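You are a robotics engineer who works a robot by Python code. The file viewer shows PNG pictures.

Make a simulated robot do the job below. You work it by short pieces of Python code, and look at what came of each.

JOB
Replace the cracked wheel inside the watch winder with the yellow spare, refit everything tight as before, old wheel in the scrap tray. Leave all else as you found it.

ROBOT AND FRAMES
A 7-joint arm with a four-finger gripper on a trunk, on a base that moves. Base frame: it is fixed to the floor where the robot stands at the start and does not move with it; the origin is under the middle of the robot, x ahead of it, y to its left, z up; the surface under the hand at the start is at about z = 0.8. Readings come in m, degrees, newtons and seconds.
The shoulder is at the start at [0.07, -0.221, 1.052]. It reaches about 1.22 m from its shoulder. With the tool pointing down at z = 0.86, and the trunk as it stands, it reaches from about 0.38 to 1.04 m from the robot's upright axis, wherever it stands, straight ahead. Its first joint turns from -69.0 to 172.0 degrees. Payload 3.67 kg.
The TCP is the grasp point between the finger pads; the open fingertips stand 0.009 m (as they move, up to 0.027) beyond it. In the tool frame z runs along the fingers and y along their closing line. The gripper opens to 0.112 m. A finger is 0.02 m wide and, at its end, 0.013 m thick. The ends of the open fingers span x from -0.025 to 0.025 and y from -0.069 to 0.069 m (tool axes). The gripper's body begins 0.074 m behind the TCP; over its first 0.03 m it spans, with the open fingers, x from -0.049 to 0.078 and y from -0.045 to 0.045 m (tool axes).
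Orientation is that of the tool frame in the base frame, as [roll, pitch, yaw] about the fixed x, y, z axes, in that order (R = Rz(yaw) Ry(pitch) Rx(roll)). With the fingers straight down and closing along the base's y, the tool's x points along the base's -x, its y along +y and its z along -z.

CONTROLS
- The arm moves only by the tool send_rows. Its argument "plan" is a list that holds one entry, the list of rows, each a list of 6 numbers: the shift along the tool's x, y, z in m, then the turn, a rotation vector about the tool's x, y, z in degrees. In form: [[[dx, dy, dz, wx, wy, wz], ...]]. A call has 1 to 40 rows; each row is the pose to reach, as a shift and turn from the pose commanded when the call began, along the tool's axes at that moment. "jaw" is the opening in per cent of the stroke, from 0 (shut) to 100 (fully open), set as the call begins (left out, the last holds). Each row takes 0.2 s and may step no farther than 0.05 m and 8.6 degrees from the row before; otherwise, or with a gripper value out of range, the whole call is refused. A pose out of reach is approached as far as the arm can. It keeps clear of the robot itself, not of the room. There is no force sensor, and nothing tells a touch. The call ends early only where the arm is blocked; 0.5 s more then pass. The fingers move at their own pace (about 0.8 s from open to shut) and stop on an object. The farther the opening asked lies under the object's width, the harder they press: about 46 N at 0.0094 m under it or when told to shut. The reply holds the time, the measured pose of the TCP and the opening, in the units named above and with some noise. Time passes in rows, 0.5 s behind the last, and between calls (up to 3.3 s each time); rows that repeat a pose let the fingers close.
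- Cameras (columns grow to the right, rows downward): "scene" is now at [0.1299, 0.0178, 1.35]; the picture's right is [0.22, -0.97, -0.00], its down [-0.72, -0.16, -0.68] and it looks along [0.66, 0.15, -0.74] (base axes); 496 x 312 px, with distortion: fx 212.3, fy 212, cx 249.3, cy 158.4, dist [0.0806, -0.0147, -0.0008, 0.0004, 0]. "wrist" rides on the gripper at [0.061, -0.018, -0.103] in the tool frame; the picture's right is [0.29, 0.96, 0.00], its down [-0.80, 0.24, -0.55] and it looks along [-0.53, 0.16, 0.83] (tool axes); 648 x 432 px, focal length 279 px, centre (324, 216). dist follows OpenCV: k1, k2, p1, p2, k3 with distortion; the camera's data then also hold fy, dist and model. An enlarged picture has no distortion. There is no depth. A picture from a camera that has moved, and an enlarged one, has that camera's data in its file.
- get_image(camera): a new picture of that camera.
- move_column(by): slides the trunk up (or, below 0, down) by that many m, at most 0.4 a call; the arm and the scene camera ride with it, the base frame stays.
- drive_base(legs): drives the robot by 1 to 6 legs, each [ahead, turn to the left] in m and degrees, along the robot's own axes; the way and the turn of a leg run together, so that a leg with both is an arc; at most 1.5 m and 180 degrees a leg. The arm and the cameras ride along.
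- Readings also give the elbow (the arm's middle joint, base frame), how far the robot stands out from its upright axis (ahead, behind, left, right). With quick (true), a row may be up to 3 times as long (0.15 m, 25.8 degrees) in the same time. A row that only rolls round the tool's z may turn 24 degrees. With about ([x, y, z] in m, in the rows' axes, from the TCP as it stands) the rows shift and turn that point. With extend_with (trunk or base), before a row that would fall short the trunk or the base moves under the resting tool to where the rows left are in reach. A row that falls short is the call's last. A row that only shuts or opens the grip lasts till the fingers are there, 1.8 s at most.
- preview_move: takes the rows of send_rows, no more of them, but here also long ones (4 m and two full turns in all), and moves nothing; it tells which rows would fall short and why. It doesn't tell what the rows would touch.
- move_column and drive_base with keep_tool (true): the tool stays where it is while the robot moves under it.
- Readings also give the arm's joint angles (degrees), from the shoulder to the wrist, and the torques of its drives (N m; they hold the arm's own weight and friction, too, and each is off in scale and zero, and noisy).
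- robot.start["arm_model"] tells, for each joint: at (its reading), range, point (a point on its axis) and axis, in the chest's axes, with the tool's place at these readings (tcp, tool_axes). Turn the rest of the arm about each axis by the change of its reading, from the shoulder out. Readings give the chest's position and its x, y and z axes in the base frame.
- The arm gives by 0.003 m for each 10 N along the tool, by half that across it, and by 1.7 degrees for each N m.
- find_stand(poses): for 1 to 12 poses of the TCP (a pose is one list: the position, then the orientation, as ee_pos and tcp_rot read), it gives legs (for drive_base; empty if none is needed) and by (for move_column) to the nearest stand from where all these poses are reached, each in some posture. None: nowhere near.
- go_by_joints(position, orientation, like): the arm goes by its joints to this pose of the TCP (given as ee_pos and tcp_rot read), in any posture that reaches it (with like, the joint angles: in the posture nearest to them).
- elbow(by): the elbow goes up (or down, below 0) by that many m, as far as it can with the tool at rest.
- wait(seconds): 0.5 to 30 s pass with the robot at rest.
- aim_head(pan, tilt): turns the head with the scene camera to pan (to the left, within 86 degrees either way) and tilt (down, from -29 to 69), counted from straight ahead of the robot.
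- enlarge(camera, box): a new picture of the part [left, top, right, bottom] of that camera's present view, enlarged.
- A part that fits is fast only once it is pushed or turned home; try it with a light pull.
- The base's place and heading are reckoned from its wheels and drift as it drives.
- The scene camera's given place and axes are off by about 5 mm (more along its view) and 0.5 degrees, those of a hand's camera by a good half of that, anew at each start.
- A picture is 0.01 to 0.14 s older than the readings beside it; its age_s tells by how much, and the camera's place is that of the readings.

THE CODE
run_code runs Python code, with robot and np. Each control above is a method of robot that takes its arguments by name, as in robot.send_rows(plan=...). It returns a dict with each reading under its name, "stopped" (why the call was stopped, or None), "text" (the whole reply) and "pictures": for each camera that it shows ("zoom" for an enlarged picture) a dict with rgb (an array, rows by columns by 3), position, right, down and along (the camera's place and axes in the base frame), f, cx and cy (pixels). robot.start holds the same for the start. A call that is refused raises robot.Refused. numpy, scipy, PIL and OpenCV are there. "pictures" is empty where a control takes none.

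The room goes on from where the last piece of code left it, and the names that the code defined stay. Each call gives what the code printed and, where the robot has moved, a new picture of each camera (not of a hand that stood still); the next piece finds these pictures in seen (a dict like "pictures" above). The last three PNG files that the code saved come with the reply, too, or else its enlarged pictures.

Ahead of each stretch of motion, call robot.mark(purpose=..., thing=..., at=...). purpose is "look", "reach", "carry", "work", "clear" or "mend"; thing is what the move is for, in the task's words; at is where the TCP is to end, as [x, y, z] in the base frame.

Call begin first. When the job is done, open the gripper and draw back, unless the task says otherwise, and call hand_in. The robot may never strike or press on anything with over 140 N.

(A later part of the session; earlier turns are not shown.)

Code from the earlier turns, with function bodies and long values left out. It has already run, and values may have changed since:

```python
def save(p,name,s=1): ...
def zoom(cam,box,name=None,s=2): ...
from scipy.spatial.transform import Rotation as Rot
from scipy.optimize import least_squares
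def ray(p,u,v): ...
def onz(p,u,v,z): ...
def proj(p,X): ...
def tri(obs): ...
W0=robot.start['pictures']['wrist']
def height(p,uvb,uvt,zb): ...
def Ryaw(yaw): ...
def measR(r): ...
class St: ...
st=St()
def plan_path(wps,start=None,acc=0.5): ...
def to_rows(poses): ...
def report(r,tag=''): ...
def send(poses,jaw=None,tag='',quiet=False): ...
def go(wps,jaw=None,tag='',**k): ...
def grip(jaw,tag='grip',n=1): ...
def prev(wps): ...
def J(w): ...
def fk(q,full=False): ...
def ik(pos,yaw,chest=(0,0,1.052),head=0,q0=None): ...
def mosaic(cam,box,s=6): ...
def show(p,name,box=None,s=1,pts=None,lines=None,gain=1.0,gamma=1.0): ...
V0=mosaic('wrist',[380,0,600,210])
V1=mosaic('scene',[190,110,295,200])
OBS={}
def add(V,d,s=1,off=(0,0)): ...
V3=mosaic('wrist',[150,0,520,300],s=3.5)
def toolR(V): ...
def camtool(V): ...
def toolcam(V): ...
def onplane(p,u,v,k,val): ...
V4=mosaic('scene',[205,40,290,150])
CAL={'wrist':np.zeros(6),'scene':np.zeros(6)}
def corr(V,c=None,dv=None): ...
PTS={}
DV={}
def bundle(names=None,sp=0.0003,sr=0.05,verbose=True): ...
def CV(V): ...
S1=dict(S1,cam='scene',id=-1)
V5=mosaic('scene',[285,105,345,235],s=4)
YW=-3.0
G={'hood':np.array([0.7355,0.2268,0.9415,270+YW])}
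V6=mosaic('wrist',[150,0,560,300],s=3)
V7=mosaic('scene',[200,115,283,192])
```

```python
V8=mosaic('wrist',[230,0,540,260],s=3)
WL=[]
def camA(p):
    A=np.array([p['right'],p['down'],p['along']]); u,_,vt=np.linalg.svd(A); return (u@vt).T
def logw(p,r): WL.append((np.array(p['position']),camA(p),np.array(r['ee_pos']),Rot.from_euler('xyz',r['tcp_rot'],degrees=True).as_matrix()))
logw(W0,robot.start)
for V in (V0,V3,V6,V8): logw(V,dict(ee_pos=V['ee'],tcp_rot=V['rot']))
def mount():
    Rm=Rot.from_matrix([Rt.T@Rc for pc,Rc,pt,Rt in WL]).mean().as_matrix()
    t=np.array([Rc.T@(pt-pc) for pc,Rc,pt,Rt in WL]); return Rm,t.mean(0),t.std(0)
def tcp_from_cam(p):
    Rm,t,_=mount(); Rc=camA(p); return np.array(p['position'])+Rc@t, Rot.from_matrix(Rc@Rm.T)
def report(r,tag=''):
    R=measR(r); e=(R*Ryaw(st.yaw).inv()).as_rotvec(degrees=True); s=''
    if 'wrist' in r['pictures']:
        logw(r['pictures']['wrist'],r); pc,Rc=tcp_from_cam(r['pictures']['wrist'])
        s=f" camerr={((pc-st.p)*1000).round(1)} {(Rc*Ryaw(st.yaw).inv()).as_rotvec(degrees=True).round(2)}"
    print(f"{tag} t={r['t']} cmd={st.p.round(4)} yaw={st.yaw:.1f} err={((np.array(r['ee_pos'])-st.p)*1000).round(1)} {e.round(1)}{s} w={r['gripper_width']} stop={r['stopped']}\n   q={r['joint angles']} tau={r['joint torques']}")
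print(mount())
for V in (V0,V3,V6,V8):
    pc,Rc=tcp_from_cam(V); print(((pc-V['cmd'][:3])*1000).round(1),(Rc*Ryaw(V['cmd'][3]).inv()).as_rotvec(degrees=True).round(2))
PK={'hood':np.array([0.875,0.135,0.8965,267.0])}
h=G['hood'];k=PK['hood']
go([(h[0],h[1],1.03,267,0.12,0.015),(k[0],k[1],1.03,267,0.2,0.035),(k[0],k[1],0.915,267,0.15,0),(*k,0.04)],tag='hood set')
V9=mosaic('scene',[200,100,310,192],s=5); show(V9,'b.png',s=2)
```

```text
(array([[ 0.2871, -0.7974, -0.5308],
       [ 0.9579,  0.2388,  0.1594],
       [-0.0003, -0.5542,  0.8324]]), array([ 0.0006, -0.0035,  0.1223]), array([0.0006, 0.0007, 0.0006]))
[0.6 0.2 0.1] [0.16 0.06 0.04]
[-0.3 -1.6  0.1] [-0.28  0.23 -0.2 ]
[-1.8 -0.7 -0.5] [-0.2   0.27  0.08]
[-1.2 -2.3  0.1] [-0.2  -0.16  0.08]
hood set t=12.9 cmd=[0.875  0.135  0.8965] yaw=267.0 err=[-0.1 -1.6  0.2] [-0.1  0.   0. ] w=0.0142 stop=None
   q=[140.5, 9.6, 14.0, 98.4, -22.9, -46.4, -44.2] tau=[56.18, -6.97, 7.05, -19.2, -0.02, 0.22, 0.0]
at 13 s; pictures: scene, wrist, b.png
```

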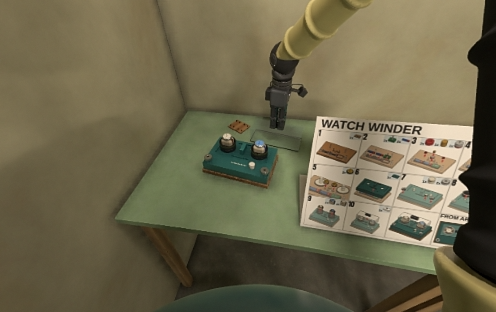

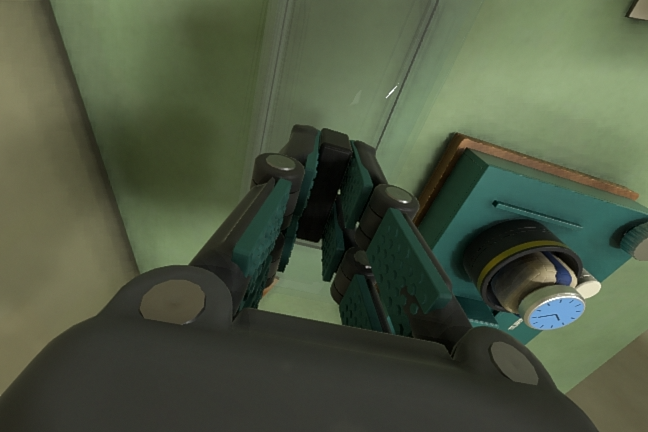

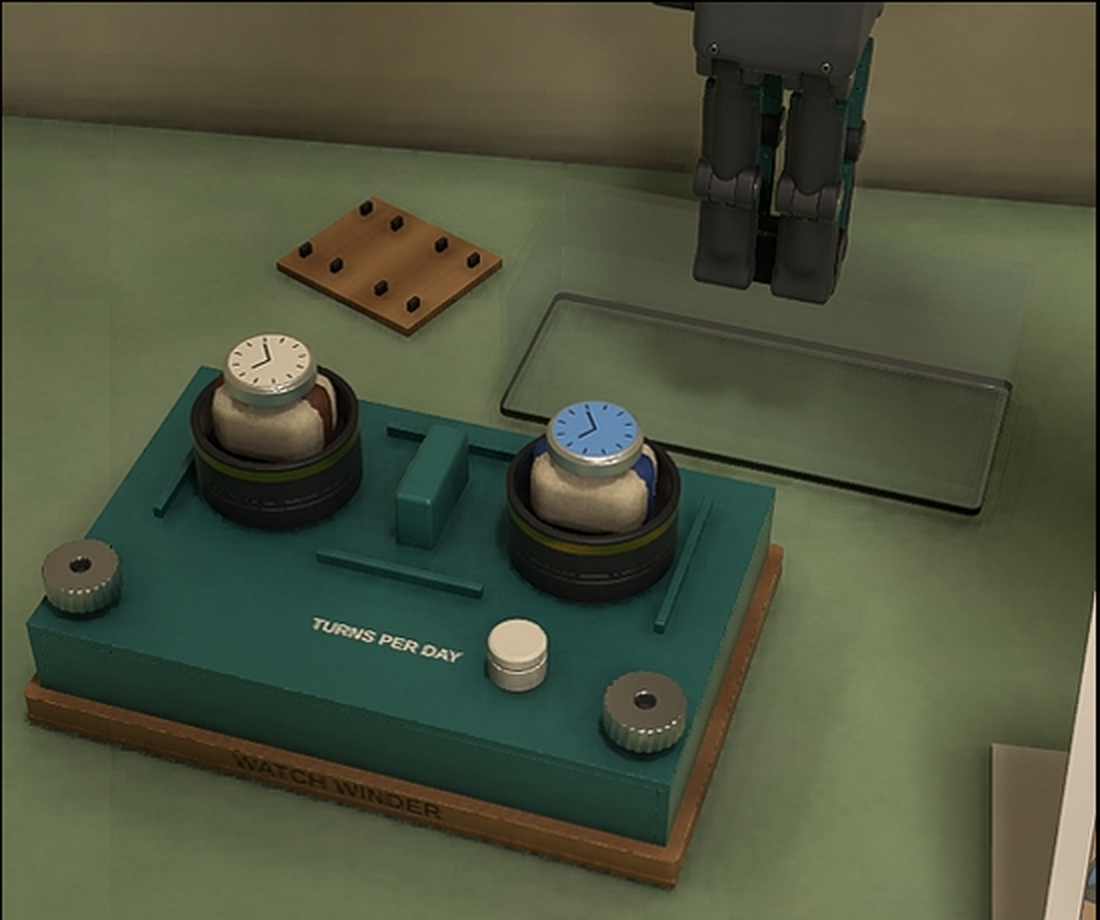

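```python
def report(r,tag=''):
    R=measR(r); e=(R*Ryaw(st.yaw).inv()).as_rotvec(degrees=True); s=''
    p=robot.get_image(camera='wrist')['pictures']['wrist']
    logw(p,r); pc,Rc=tcp_from_cam(p); st.pc,st.Rc=pc,Rc; st.wp=p
    s=f" camerr={((pc-st.p)*1000).round(1)} {(Rc*Ryaw(st.yaw).inv()).as_rotvec(degrees=True).round(2)}"
    print(f"{tag} t={r['t']} cmd={st.p.round(4)} yaw={st.yaw:.1f} err={((np.array(r['ee_pos'])-st.p)*1000).round(1)} {e.round(1)}{s} w={r['gripper_width']} stop={r['stopped']}\n   q={r['joint angles']} tau={r['joint torques']}")
report(st.last)
V10=mosaic('wrist',[410,115,648,350],s=5); show(V10,'a.png')
show(V8,'b.png')
for uv in [(500,412),(981,514)]: print(onplane(CV(V9),uv[0]/2,uv[1]/2,2,0.8))
```

```text
t=12.9 cmd=[0.875  0.135  0.8965] yaw=267.0 err=[-0.1 -1.6  0.2] [-0.1  0.   0. ] camerr=[-1.  -0.9  0.9] [-0.05 -0.08  0.03] w=0.0142 stop=None
   q=[140.5, 9.6, 14.0, 98.4, -22.9, -46.4, -44.2] tau=[56.18, -6.97, 7.05, -19.2, -0.02, 0.22, 0.0]
[0.8478 0.2328 0.8   ]
[0.8373 0.0384 0.8   ]
at 13 s; pictures: a.png, b.png
```

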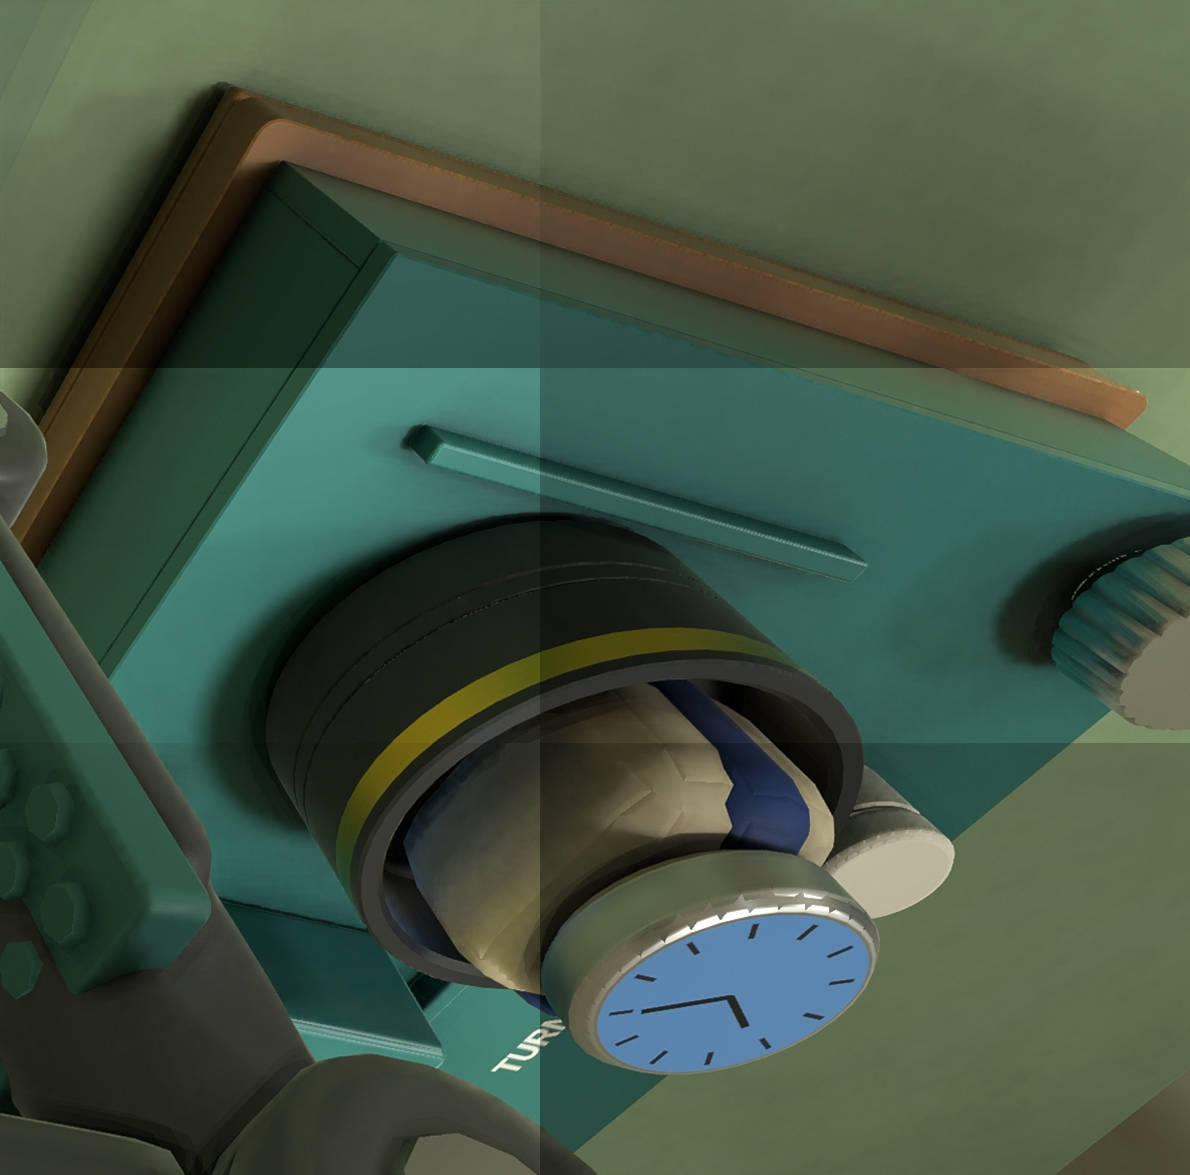

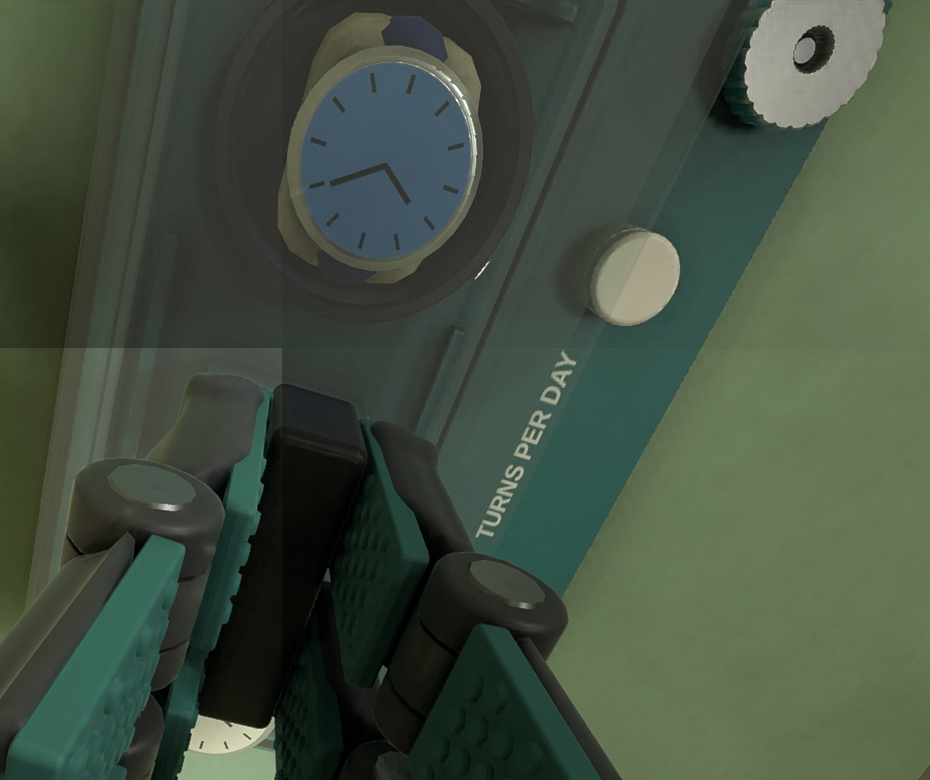

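```python
add(V10,dict(wB=(732,998),knob=(893,874),dBR=(398,252),dBRb=(284,161),dFRb=(1124,427)))
add(V6,dict(wB=(627,164),knob=(893,284),nutR=(1084,40),wW=(444,741)))
add(V8,dict(wB=(386,166),knob=(636,278),nutR=(814,49)))
add(V9,dict(nutR=(645,700),nutL=(80,565),knob=(518,640),wB=(596,429),wW=(270,360),dBR=(775,489),dFRb=(666,846),dFR=(670,783),dFL=(27,625),dBL=(203,366)),s=2)
bundle(names=['nutR','nutL','knob','wB','wW','dFR','dBR','dFRb','dBRb'],sp=0.0004,sr=0.08)
for uv in [(287,513),(922,659),(992,467)]: print('seated',onplane(CV(V1),uv[0]/2,uv[1]/2,2,0.846))
for uv in [(166,412),(810,556),(879,371)]: print('lifted',onplane(CV(V7),uv[0]/2,uv[1]/2,2,0.858))
for uv in [(500,412),(981,514),(1012,385)]: print('down',onplane(CV(V9),uv[0]/2,uv[1]/2,2,0.801))
print(height(CV(V9),(674/2,886/2),(677/2,856/2),0.8))
print(V9['position'],V7['position'],V1['position'],V9['along'],V1['along'])
```

```text
wrist [1.4771 0.7901 0.7903] [ 0.1013 -0.0252 -0.2061] sd [1.0085 1.4574 1.7767] [0.1696 0.1678 0.1537]
scene [ 2.0514  0.6399 -2.4835] [ 0.2226 -0.3644 -0.0498]
view 0 [ 0.05  0.05 -0.15] [-0.006 -0.01  -0.009]
view 1 [ 0.01 -0.02 -0.01] [-0.002 -0.004 -0.001]
view 3 [-0.36  0.07  0.18] [-0.008  0.074  0.042]
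view 6 [ 0.15 -0.24  0.06] [-0.046  0.002 -0.029]
view 8 [0.25 0.42 0.05] [ 0.049 -0.009 -0.024]
view 9 [-0.02  0.01  0.01] [ 0.008 -0.     0.008]
view 10 [-0.1  -0.25 -0.15] [-0.006 -0.067  0.031]
nutR [0.6533 0.1318 0.8622] [1.3, 0.8, 0.4, 0.9, 1.0, 0.8]
nutL [0.6626 0.3268 0.8625] [0.4, 0.4, 0.6]
knob [0.6675 0.1765 0.8629] [1.2, 1.4, 1.5, 2.7, 0.4, 0.7, 0.6]
wB [0.731  0.1683 0.9012] [0.2, 0.3, 1.7, 1.9, 0.3, 1.7, 0.5]
wW [0.7367 0.2836 0.9012] [1.0, 0.5, 0.4, 1.6, 0.7]
dFR [0.6349 0.119  0.8472] [0.5, 0.2, 0.3, 0.9]
dBR [0.778  0.1124 0.8471] [1.1, 0.7, 0.4, 0.1]
dFRb [0.635  0.1187 0.8174] [2.5, 2.0, 1.9, 0.8]
dBRb [0.7781 0.1126 0.8157] [0.1, 0.0]
seated [0.7002 0.3228 0.846 ]
seated [0.6923 0.1319 0.846 ]
seated [0.7746 0.1287 0.846 ]
lifted [0.7047 0.3236 0.858 ]
lifted [0.6974 0.1316 0.858 ]
lifted [0.7773 0.1283 0.858 ]
down [0.8453 0.2326 0.801 ]
down [0.8362 0.0392 0.801 ]
down [0.9173 0.0358 0.801 ]
(array([0.6327, 0.1147, 0.8   ]), array([0.6327, 0.1146, 0.8157]))
[0.2153 0.0577 1.3534] [0.2151 0.0578 1.3534] [0.215  0.0575 1.3534] [ 0.6813  0.1883 -0.7074] [ 0.6814  0.1884 -0.7072]
at 13 s; pictures: none, as the robot has not moved
```

```python
from scipy.ndimage import map_coordinates,gaussian_filter
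def circ(c,r,n=72,a0=0,a1=360):
    a=np.radians(np.linspace(a0,a1,n)); return np.c_[c[0]+r*np.cos(a),c[1]+r*np.sin(a),np.full(n,c[2])]
def fitcircle_pts(obs,x0,fix={}):
    """obs: list of (cam,[(u,v)..]); x=(cx,cy,cz,r)"""
    free=[k for k in range(4) if k not in fix]
    def full(y):
        x=np.array(x0,float); x[free]=y
        for k,v in fix.items(): x[k]=v
        return x
    def f(y):
        x=full(y); res=[]
        for C,uvs in obs:
            P=proj(C,circ(x[:3],x[3],721)); 
            for uv in uvs:
                d=np.linalg.norm(P-uv,axis=1); i=min(d.argmin(),719); t=P[i+1]-P[i]; t/=np.linalg.norm(t); e=np.array(uv)-P[i]
                res.append(t[0]*e[1]-t[1]*e[0])
        return res
    s=least_squares(f,np.array(x0,float)[free],x_scale=1e-3,diff_step=None,loss='soft_l1',f_scale=1.0)
    return full(s.x),float(np.sqrt(np.mean(np.square(s.fun))))
def edges(C,c,r,rng=5,a0=0,a1=360,n=60,sign=0,thr=2.0):
    img=gaussian_filter(np.asarray(C['rgb']).astype(float),(0.8,0.8,0))
    P=proj(C,circ(c,r,n,a0,a1)); Q=proj(C,circ(c,r*1.02,n,a0,a1)); T=proj(C,circ(c,r,n,a0+1,a1+1))-P; out=[]
    for p,q,t in zip(P,Q,T):
        t=t/np.linalg.norm(t); nn=np.array([t[1],-t[0]]); nn*=np.sign(nn@(q-p))
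        if not(rng+2<p[0]<img.shape[1]-rng-2 and rng+2<p[1]<img.shape[0]-rng-2): continue
        s=np.arange(-rng,rng+.01,0.25); pr=0
        for k in (-1.5,0,1.5):
            xy=p+s[:,None]*nn+k*t-0.5
            pr=pr+np.stack([map_coordinates(img[...,ch],[xy[:,1],xy[:,0]],order=1) for ch in range(3)],1)/3
        g=np.gradient(pr,0.25,axis=0); g=np.linalg.norm(g,axis=1) if sign==0 else sign*g.sum(1)/1.7
        i=g.argmax()
        if g[i]>thr and 0<i<len(s)-1: out.append(p+s[i]*nn)
    return out
def fitcircle(specs,x0,fix={},rngs=(8,4,2.5)):
    x=np.array(x0,float)
    for k,v in fix.items(): x[k]=v
    for rng in rngs:
        obs=[(C,edges(C,x[:3],x[3],rng=rng,**kw)) for C,kw in specs]
        x,e=fitcircle_pts(obs,x,fix)
    return x,round(e,2),[len(o[1]) for o in obs]
xB,e=fitcircle_pts([(CV(V10),[(357,880),(520,712),(660,660),(760,663),(830,697),(863,760),(400,963),(450,983)]),(CV(V9),np.array([(506,478),(680,487),(592,545),(540,527),(650,530)])/2)],[0.731,0.168,0.877,0.028]); print(xB,e)
xW,e=fitcircle_pts([(CV(V9),np.array([(191,417),(360,412),(276,474),(225,460),(330,459)])/2)],[0.737,0.283,0.877,0.028],fix={2:xB[2]}); print(xW,e)
show(V10,'a.png',lines=[proj(CV(V10),circ(xB,xB[3])),proj(CV(V10),circ([xB[0],xB[1],0.849],xB[3]))])
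show(V9,'b.png',box=(0,130,420,450),s=3,lines=[proj(CV(V9),circ(x,x[3])) for x in (xB,xW)]+[proj(CV(V9),circ([x[0],x[1],0.849],x[3])) for x in (xB,xW)])
```

```text
[0.7313 0.1686 0.8778 0.0292] 2.392333320930518
[0.7345 0.2821 0.8778 0.0293] 1.0064936627189123
at 13 s; pictures: a.png, b.png
```

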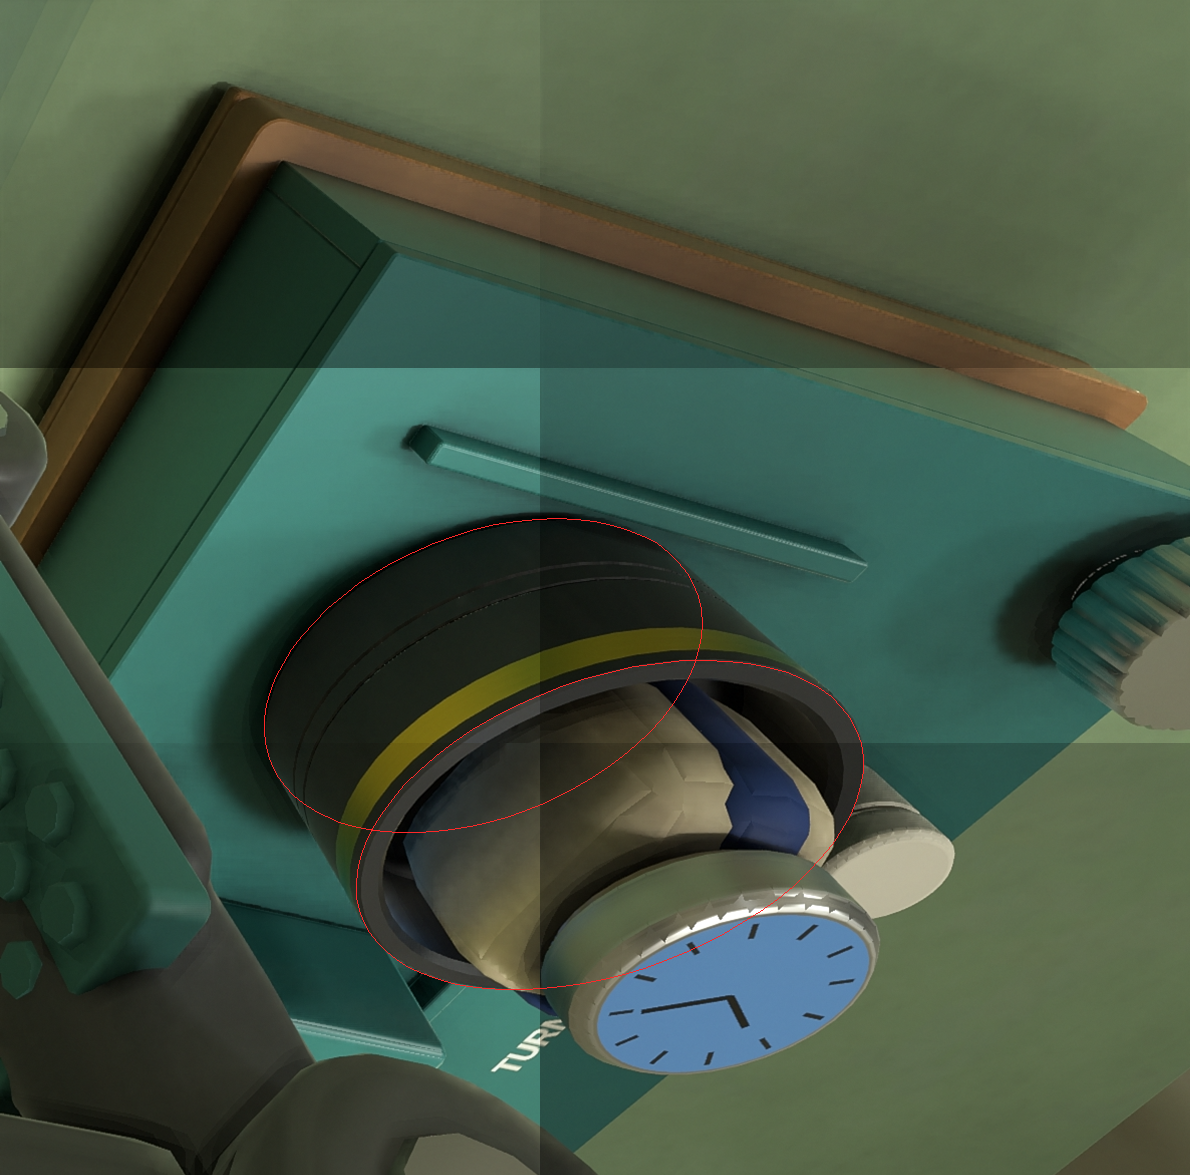

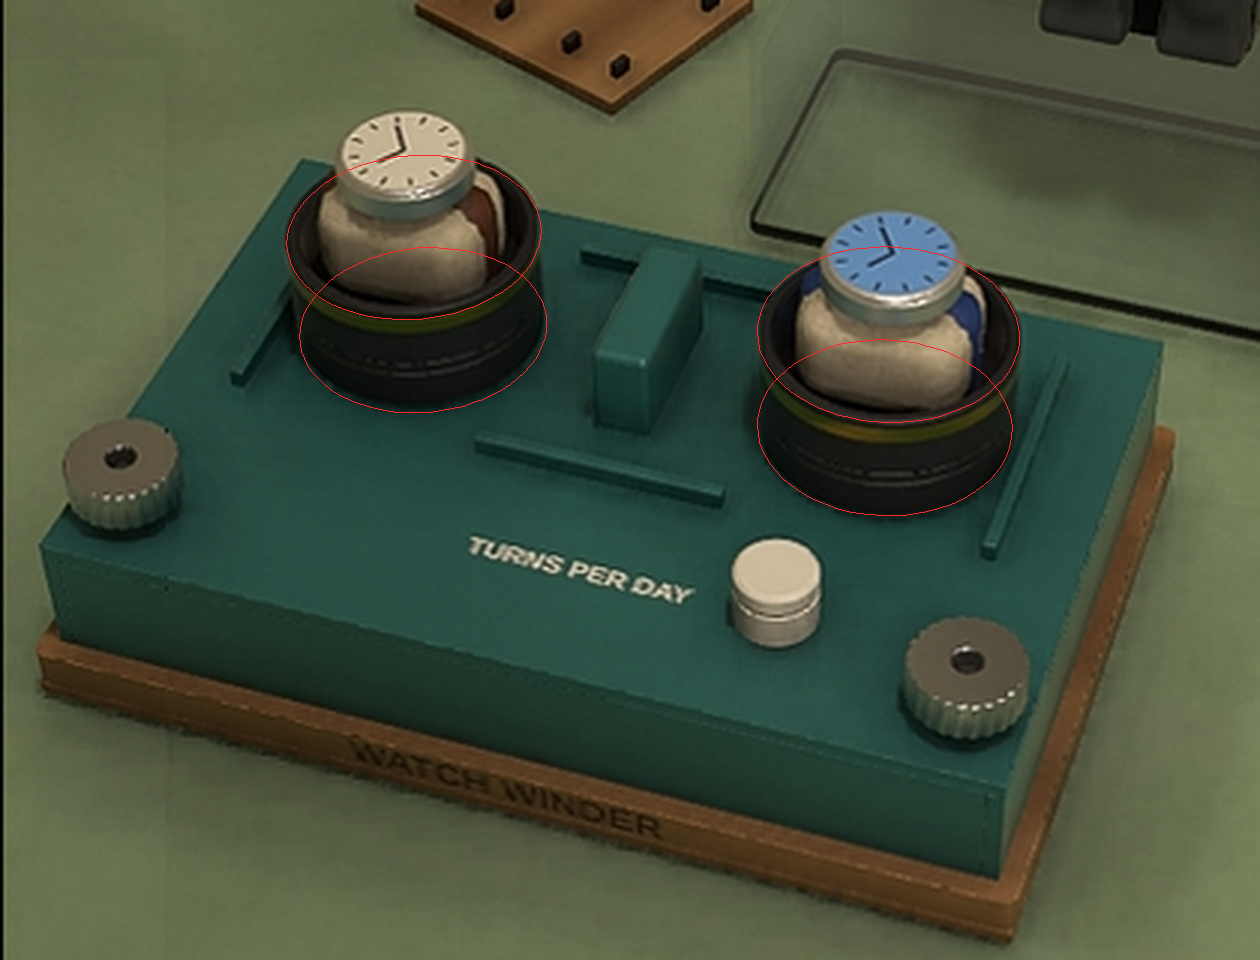

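```python
st.tilt=np.zeros(3)   # present commanded tilt (base-frame rotvec, deg)
st.want=np.zeros(3)   # tilt to hold
def to_rows(poses):
    R0=Rot.from_rotvec(st.tilt,degrees=True)*Ryaw(st.yaw); rows=[]; n=len(poses)
    same=np.allclose(st.tilt,st.want) 
    for i,q in enumerate(poses):
        d=R0.inv().apply(q[:3]-st.p)
        if same: w=[0,0,-(q[3]-st.yaw)]
        else:
            f=0 if (n>1 and i==0 and np.allclose(q,np.r_[st.p,st.yaw])) else min(1,(i+1)/min(n,4))
            w=(R0.inv()*Rot.from_rotvec(st.tilt+(st.want-st.tilt)*f,degrees=True)*Ryaw(q[3])).as_rotvec(degrees=True)
        rows.append([float(x) for x in np.r_[d,w]])
    return rows
def send(poses,jaw=None,tag='',quiet=False):
    poses=np.atleast_2d(np.array(poses,float))
    while len(poses):
        ch,poses=poses[:40],poses[40:]
        kw={} if jaw is None else dict(jaw=float(jaw))
        r=robot.send_rows(plan=[to_rows(ch)],**kw); jaw=None
        st.p=ch[-1,:3].copy(); st.yaw=float(ch[-1,3]); st.tilt=st.want.copy(); st.last=r
        st.log.append((tag,st.p.copy(),st.yaw,{k:v for k,v in r.items() if k!='pictures'}))
        if not quiet or r['stopped']: report(r,tag)
        if r['stopped']: print(r['text']); raise RuntimeError('stopped')
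    return r
def here(): return np.r_[st.p,st.yaw]
def resync(dp,tilt=(0,0,0),dyaw=0):
    st.p=st.p+np.array(dp)/1000; st.tilt=st.tilt+np.array(tilt,float); st.yaw+=dyaw
def up(p,dz): return np.array(p,float)+[0,0,dz,0]
def atz(p,z): return np.array([p[0],p[1],z,p[3]],float)
dp=np.array([-0.35,-1.45,0]); resync(dp,(-0.15,0.05,0))
for D in (G,PK): D['hood'][:3]+=dp/1000
G['cupB']=np.array([0.7313,0.1686,0.880,267.0])
robot.mark(purpose='clear',thing='hood of the watch winder',at=[0.875,0.134,0.95])
st.want=st.tilt.copy()
grip(J(0.073),'hood release')
st.want=np.zeros(3)
robot.mark(purpose='reach',thing='right watch cup',at=list(G['cupB'][:3]))
g=G['cupB']
go([(*atz(here(),0.955),0.15,0.025),(*atz(g,0.955),0.2,0.02),(*atz(g,0.915),0.1)],tag='over cupB')
V11=mosaic('wrist',[170,0,540,260],s=3.2); show(V11,'a.png',lines=[proj(CV(V11),circ([*g[:2],0.878],0.029))])
```

```text
hood release t=14.1 cmd=[0.8746 0.1336 0.8965] yaw=267.0 err=[-0.  -0.5  0. ] [-0.1  0.   0. ] camerr=[-0.7  0.2  0.6] [-0.03 -0.03  0.02] w=0.0726 stop=None
   q=[140.5, 9.6, 14.0, 98.4, -22.9, -46.3, -44.2] tau=[54.99, -6.19, 6.87, -18.32, -0.02, 0.23, 0.03]
over cupB t=16.0 cmd=[0.7313 0.1686 0.915 ] yaw=267.0 err=[-1.6 -1.4 -0.9] [-0.2  0.  -0.1] camerr=[-1.7 -1.  -0. ] [-0.17  0.01 -0.06] w=0.0726 stop=None
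   q=[150.1, 4.0, 18.2, 114.5, -19.6, -39.6, -36.0] tau=[45.76, 1.31, 5.51, -16.8, -0.07, 0.21, -0.05]
at 16 s; pictures: scene, wrist, a.png
```

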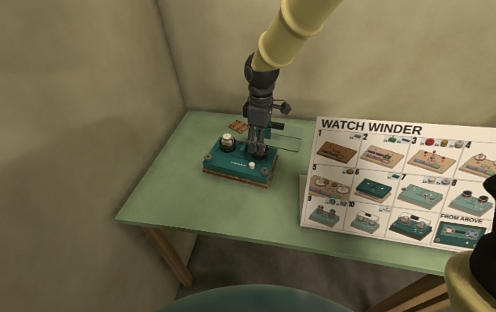

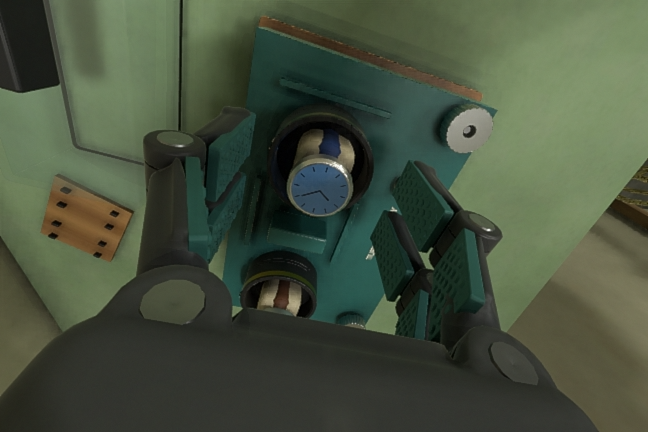

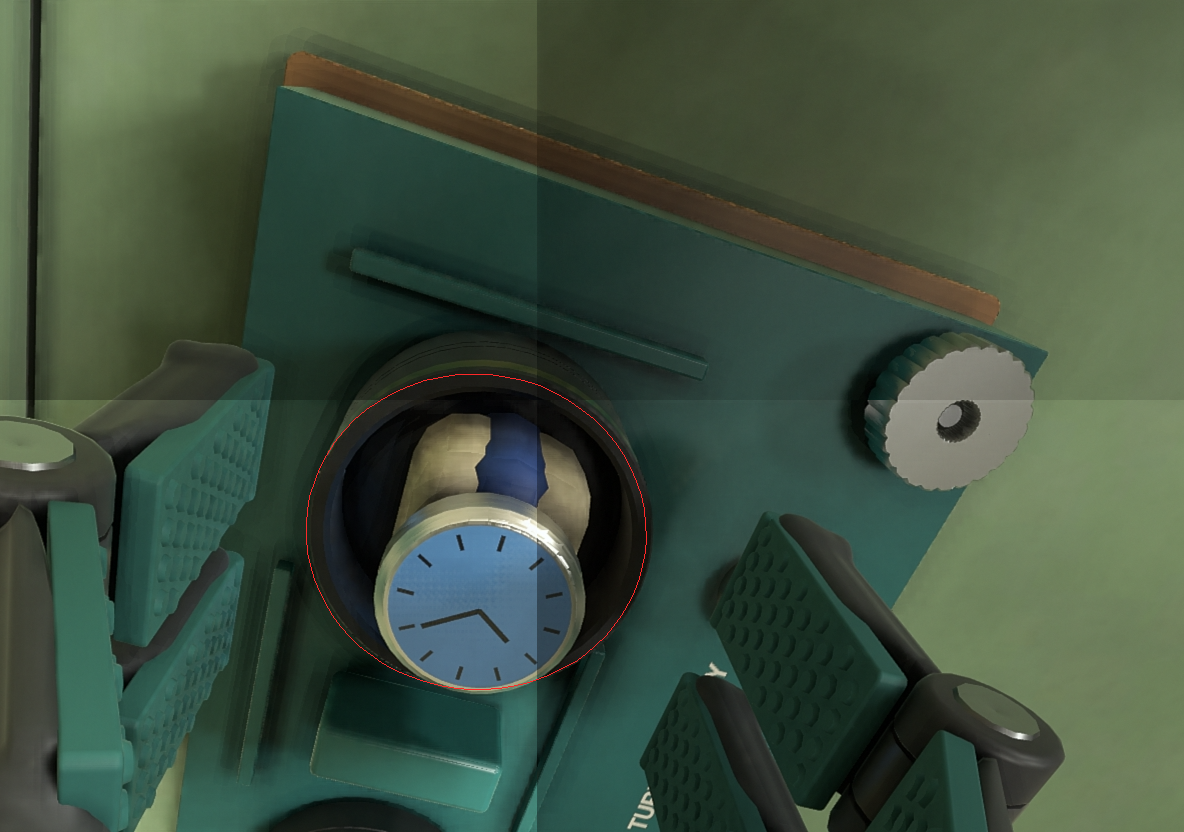

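```python
add(V11,dict(wB=(480,611),nutR=(958.5,421.5),dFR=(1048,354),dBR=(281,86)))
# finger corners in native wrist pixels: (width, [(x, side, u, v)])
def nat(V,u,v): s=V['f']/278.6; return ((u-V['cx'])/s,(v-V['cy'])/s)
FO=[(0.0405,[(0.025,1,*nat(V3,792,518)),(0.005,1,*nat(V3,740,641)),(-0.005,1,*nat(V3,715,697)),(-0.025,1,*nat(V3,674,800)),(0.025,-1,*nat(V3,500,428))]),
    (0.0726,[(0.025,1,*nat(V11,766,512)),(0.005,1,*nat(V11,711,618)),(-0.005,1,*nat(V11,684,674)),(-0.025,1,*nat(V11,640,764)),(0.025,-1,*nat(V11,274,363)),(-0.005,-1,*nat(V11,244,556))])]
def toolview(c=None):
    Rm,t,_=mount(); V=dict(position=-Rm@t,right=Rm[:,0],down=Rm[:,1],along=Rm[:,2],f=278.6,cx=0,cy=0,cam='wrist'); return corr(V,c)
TV=toolview(); print(TV['position'])
for w,obs in FO:
    def f(x): return np.concatenate([proj(TV,[x[0]+xx*x[4],x[1]+s*(w/2+x[3]),x[2]])-(u,v) for xx,s,u,v in obs])
    s=least_squares(f,[0,0,0.026,0,1],x_scale=1e-3); print(w,s.x*[1000,1000,1000,1000,1],s.fun.round(2))
    def f(x): return np.concatenate([proj(TV,[x[0]+xx,x[1]+s*(w/2+x[3]),x[2]])-(u,v) for xx,s,u,v in obs])
    s=least_squares(f,[0,0,0.026,0],x_scale=1e-3); print(w,s.x*1000,s.fun.round(2))
bundle(names=['nutR','nutL','knob','wB','wW','dFR','dBR','dBRb'],sp=0.0004,sr=0.08)
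```

```text
[ 0.0611 -0.0171 -0.1038]
0.0405 [-248.7694   65.6881  539.5288   81.7435    4.9591] [ 0.01 -0.3  -0.16  0.31  0.27  0.29 -0.11 -0.35 -0.02  0.05]
0.0405 [-1.4103 -0.4383 25.915   0.317 ] [ 0.01 -0.3  -0.16  0.31  0.27  0.29 -0.11 -0.35 -0.02  0.05]
0.0726 [ 19.1151  -5.8455 -18.8931 -11.4612   0.6729] [-0.03 -0.33 -0.34  1.52  0.28 -0.35 -0.05 -0.33  0.24 -0.22 -0.13 -0.27]
0.0726 [-1.2743 -0.356  22.3793  0.6104] [-0.03 -0.33 -0.34  1.52  0.28 -0.35 -0.05 -0.33  0.24 -0.22 -0.13 -0.27]
wrist [0.988  0.0757 0.5646] [-0.0531 -0.027  -0.2247] sd [0.986  1.4164 1.7455] [0.1602 0.1631 0.1498]
scene [ 1.5707  0.5329 -4.3753] [ 0.2024 -0.3169  0.001 ]
view 0 [ 0.02  0.05 -0.12] [-0.005 -0.017 -0.006]
view 1 [ 0.   -0.03  0.  ] [-0.003 -0.002 -0.003]
view 3 [-0.44  0.01  0.1 ] [-0.007  0.069  0.046]
view 6 [ 0.04 -0.21 -0.01] [-0.037  0.005 -0.029]
view 8 [0.16 0.43 0.  ] [ 0.054 -0.006 -0.024]
view 9 [-0.02  0.01  0.02] [ 0.01  -0.002  0.008]
view 10 [-0.12 -0.32 -0.28] [-0.027 -0.04  -0.031]
view 11 [0.34 0.07 0.3 ] [ 0.012 -0.02   0.061]
nutR [0.6537 0.1317 0.8616] [1.3, 0.4, 0.5, 0.5, 1.1, 0.6, 1.0]
nutL [0.6629 0.3271 0.8619] [0.2, 0.2, 0.3]
knob [0.668  0.1764 0.8628] [0.4, 1.2, 1.9, 2.6, 0.4, 0.9, 1.0]
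wB [0.7314 0.1681 0.9011] [0.5, 0.0, 1.2, 1.9, 0.5, 1.2, 0.5, 0.8]
wW [0.7371 0.2837 0.901 ] [0.8, 0.5, 0.5, 1.5, 0.6]
dFR [0.6353 0.119  0.8462] [0.7, 0.1, 0.4, 0.8, 0.8]
dBR [0.7784 0.1122 0.8468] [1.7, 0.9, 0.6, 0.3, 1.8]
dBRb [0.7787 0.1124 0.8159] [0.0, 0.0]
at 16 s; pictures: none, as the robot has not moved
```

```python
def bundle(names=None,sp=0.0004,sr=0.08,verbose=True):
    names=[n for n,o in OBS.items() if len(o)>1] if names is None else names
    vs=sorted({i for n in names for i in OBS[n]}); nv=6*len(vs); nf=len(FO)+1
    X0=[tri([(st.views[i],*uv) for i,uv in OBS[n].items()])[0] for n in names]
    Rm,t,_=mount(); TV0=dict(position=-Rm@t,right=Rm[:,0],down=Rm[:,1],along=Rm[:,2],f=278.6,cx=0,cy=0,cam='wrist')
    def unpack(x): return x[:6],x[6:12],x[12:12+nv].reshape(-1,6),x[12+nv:12+nv+nf],x[12+nv+nf:].reshape(-1,3)
    def f(x):
        cw,cs,dv,fe,X=unpack(x); res=[cw[:3]/0.002,cw[3:]/np.radians(0.3),cs[:3]/0.005,cs[3:]/np.radians(0.5),(dv[:,:3]/sp).ravel(),(dv[:,3:]/np.radians(sr)).ravel(),[(fe[1]-0.0263)/0.0007]]
        C={i:corr(st.views[i],cw if st.views[i]['cam']=='wrist' else cs,dv[k]) for k,i in enumerate(vs)}
        TV=corr(TV0,cw)
        for k,(w,obs) in enumerate(FO):
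            for xx,s,u,v in obs: res.append((proj(TV,[xx,s*(w/2+fe[0]),fe[k+1]])-(u,v))/0.8)
        for n,Xn in zip(names,X):
            for i,uv in OBS[n].items(): res.append((proj(C[i],Xn)-uv)/1.2)
        return np.concatenate(res)
    s=least_squares(f,np.r_[CAL['wrist'],CAL['scene'],np.zeros(nv),0,[0.025]*len(FO),np.ravel(X0)],x_scale=1e-3,loss='soft_l1',f_scale=2)
    cw,cs,dv,fe,X=unpack(s.x); CAL['wrist']=cw;CAL['scene']=cs
    for k,i in enumerate(vs): DV[i]=dv[k]
    PTS.update(zip(names,X))
    if verbose:
        sd=np.sqrt(np.diag(np.linalg.inv(s.jac.T@s.jac)))
        print('wrist',cw[:3]*1000,np.degrees(cw[3:]),'sd',sd[:3]*1000,np.degrees(sd[3:6])); print('scene',cs[:3]*1000,np.degrees(cs[3:]),'fingers',fe*1000)
        print('dv',{i:(DV[i][:3]*1000).round(1).tolist() for i in vs})
        for n in names: print(n,PTS[n],[round(float(np.linalg.norm(proj(CV(st.views[i]),PTS[n])-uv)),1) for i,uv in OBS[n].items()])
NAMES=['nutR','nutL','knob','wB','wW','dFR','dBR','dBRb']
bundle(NAMES)
xB,e,n=fitcircle([(CV(V11),dict(a0=-190,a1=10)),(CV(V10),dict(a0=-140,a1=60))],[0.7313,0.1686,0.878,0.029],rngs=(5,3)); print(xB,e,n)
```

```text
wrist [ 2.4365 -0.6647  0.9242] [-0.0042 -0.1043 -0.2624] sd [0.343  0.5272 0.9746] [0.1296 0.1242 0.1184]
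scene [ 1.9581  1.5227 -4.1505] [ 0.1765 -0.3072 -0.1176] fingers [ 0.3312 26.1936 22.5264]
dv {0: [0.0, -0.2, -0.2], 1: [0.0, -0.0, -0.0], 3: [-0.5, 0.1, 0.1], 6: [0.1, -0.2, -0.1], 8: [0.2, 0.5, 0.0], 9: [-0.0, 0.0, 0.0], 10: [-0.3, -0.3, -0.2], 11: [0.4, 0.1, 0.4]}
nutR [0.6528 0.131  0.861 ] [1.1, 0.3, 0.4, 0.5, 0.9, 0.5, 0.8]
nutL [0.662  0.3263 0.8607] [0.0, 0.1, 0.2]
knob [0.6671 0.1756 0.8621] [0.4, 1.2, 1.7, 2.5, 0.3, 0.9, 1.0]
wB [0.7304 0.1673 0.9004] [0.3, 0.1, 1.3, 1.7, 0.6, 1.1, 0.4, 0.8]
wW [0.736  0.2831 0.8999] [0.9, 0.4, 0.4, 1.5, 0.5]
dFR [0.6345 0.1182 0.8457] [0.5, 0.3, 0.4, 0.7, 0.8]
dBR [0.7774 0.1114 0.8464] [1.9, 0.8, 0.5, 0.3, 1.7]
dBRb [0.7777 0.1116 0.8154] [0.0, 0.0]
[0.7316 0.1686 0.8775 0.0285] 1.23 [28, 23]
at 16 s; pictures: none, as the robot has not moved
```

```python
G['cupB']=np.array([0.7318,0.1688,0.880,267.0]); g=G['cupB']
go([(*g,0.08)],tag='cupB down')
grip(0,'cupB grip'); A={'cupB':(st.pc.copy(),st.Rc)}
V12=mosaic('wrist',[190,20,560,280],s=3.2); show(V12,'a.png')
robot.mark(purpose='work',thing='right watch cup',at=list(up(g,0.014)[:3]))
go([(*up(g,0.014),0.02)],tag='cupB pull')
V13=mosaic('scene',[200,125,283,192]); show(V13,'b.png',s=2)
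V14=mosaic('wrist',[190,20,560,280],s=3.2); show(V14,'c.png')
```

```text
cupB down t=17.1 cmd=[0.7318 0.1688 0.88  ] yaw=267.0 err=[0.9 0.7 0.9] [-0.1  0.  -0.1] camerr=[ 0.6  1.6 -0.1] [-0.18 -0.02 -0.07] w=0.0726 stop=None
   q=[147.2, 2.9, 17.4, 114.7, -20.3, -36.0, -35.5] tau=[47.18, 1.66, 5.14, -15.81, -0.03, 0.13, -0.07]
cupB grip t=18.0 cmd=[0.7318 0.1688 0.88  ] yaw=267.0 err=[ 0.7 -0.2  0.3] [-0.2  0.1 -0.1] camerr=[-0.5 -0.3 -1.2] [-0.15  0.16 -0.09] w=0.0575 stop=None
   q=[147.2, 3.0, 17.5, 114.8, -20.2, -36.2, -35.6] tau=[45.61, 1.74, 4.89, -16.74, -0.14, 0.3, -0.03]
cupB pull t=19.1 cmd=[0.7318 0.1688 0.894 ] yaw=267.0 err=[-0.7  1.4  0.3] [ 0.2  0.1 -0.1] camerr=[-1.3 -0.2  0.4] [ 0.07 -0.02  0.03] w=0.0575 stop=None
   q=[148.3, 3.4, 17.7, 114.6, -20.0, -37.3, -35.8] tau=[48.12, 1.08, 4.95, -19.2, -0.17, 0.31, -0.02]
at 19 s; pictures: scene, wrist, a.png, b.png, c.png
```

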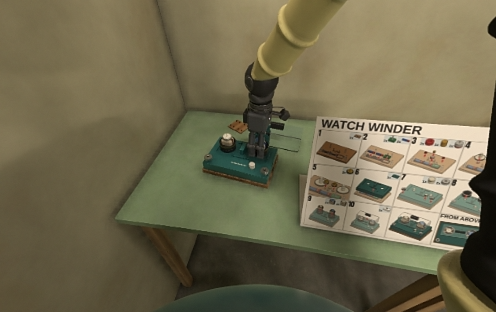

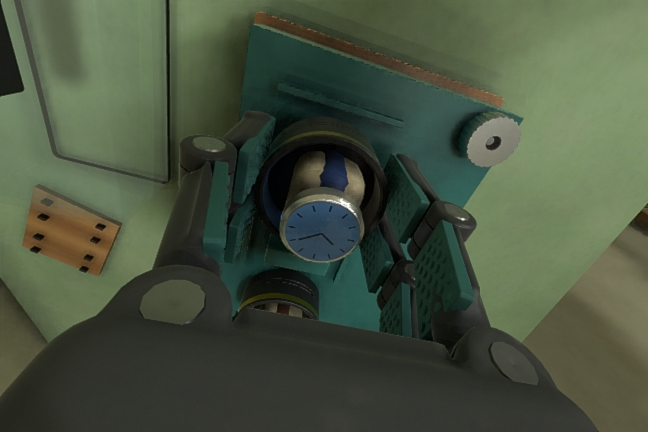

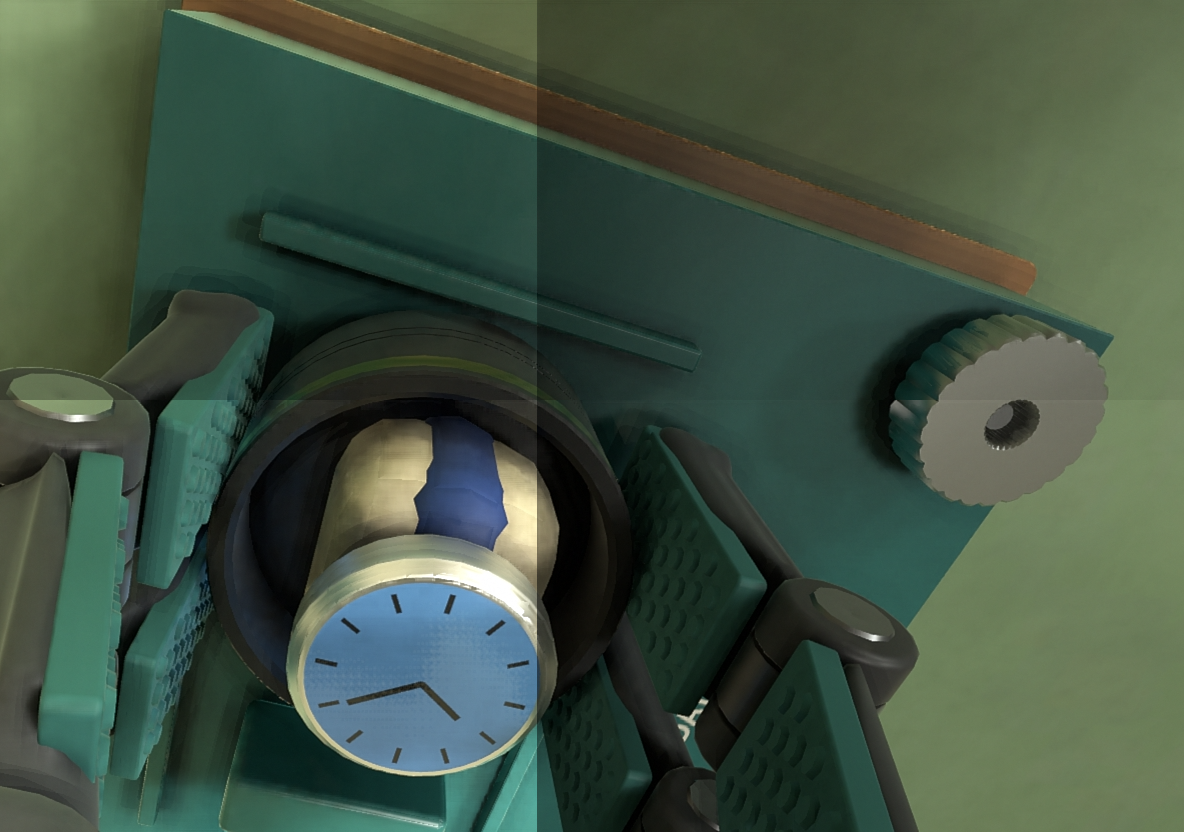

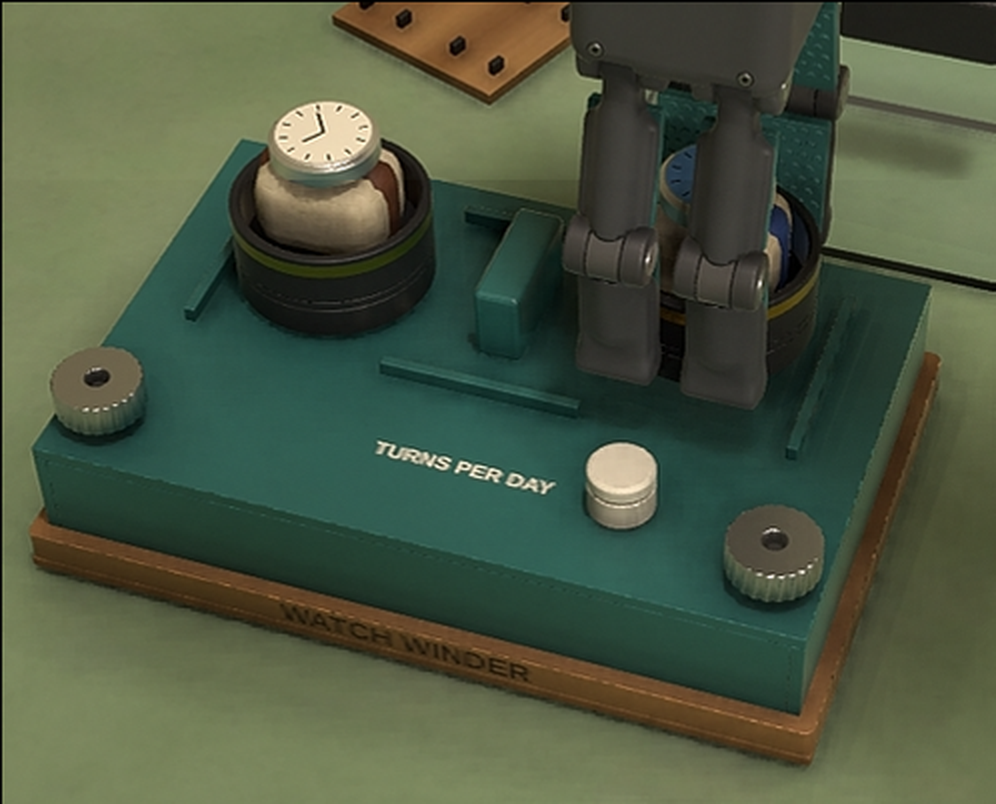

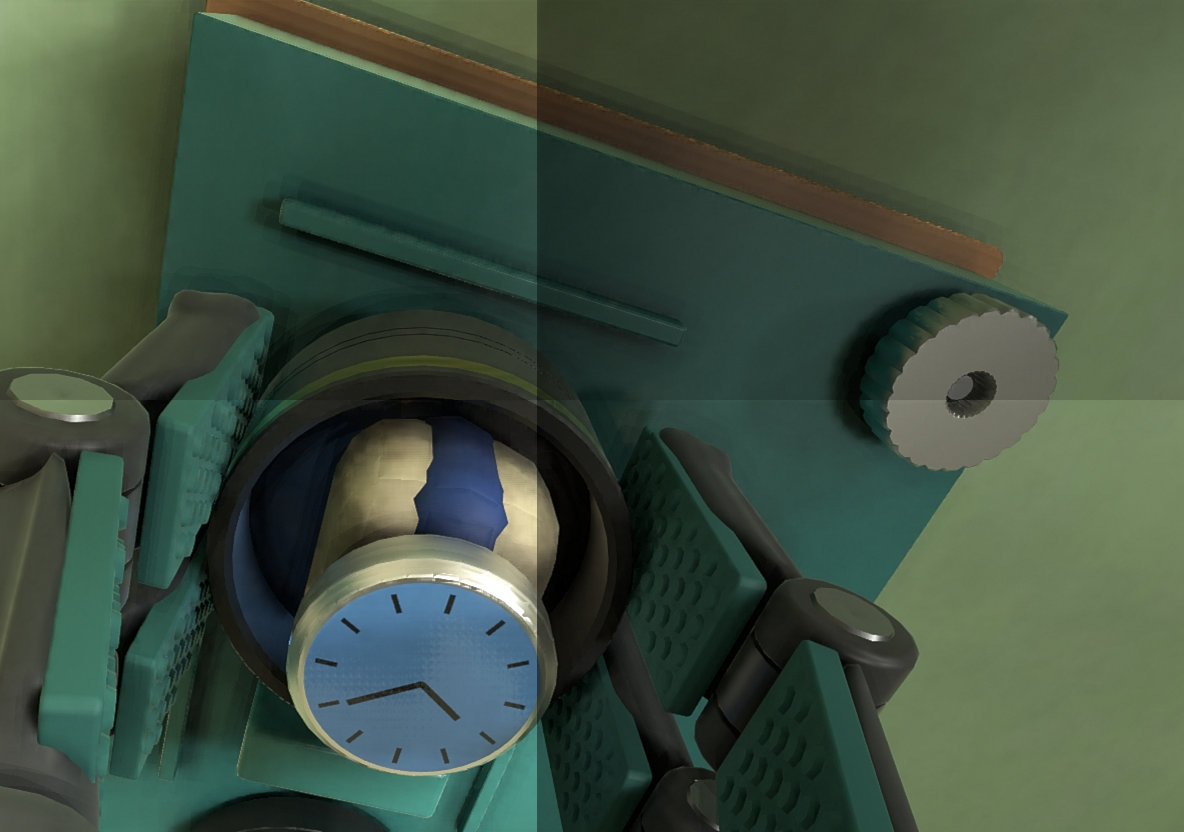

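```python
PK['cupB']=np.array([0.80,0.415,0.8315,267.0]); k=PK['cupB']
robot.mark(purpose='carry',thing='right watch cup',at=list(k[:3]))
go([(*atz(g,0.955),0.12,0.02),(*atz(k,0.955),0.2,0.04),(*up(k,0.012),0.15,0),(*k,0.03)],tag='cupB set')
V15=mosaic('wrist',[190,0,648,280],s=2.8); show(V15,'a.png')
V16=mosaic('scene',[175,105,290,192],s=5); show(V16,'b.png',s=2)
```

```text
cupB set t=22.6 cmd=[0.8    0.415  0.8315] yaw=267.0 err=[0.4 0.8 1.7] [ 0.1 -0.  -0.1] camerr=[-0.1  0.5  0.9] [-0.05 -0.05 -0.08] w=0.0575 stop=None
   q=[128.9, -12.2, 23.7, 80.7, -14.8, -49.0, -31.4] tau=[61.7, 14.09, 5.46, -19.64, -0.05, 0.36, -0.01]
at 23 s; pictures: scene, wrist, a.png, b.png
```

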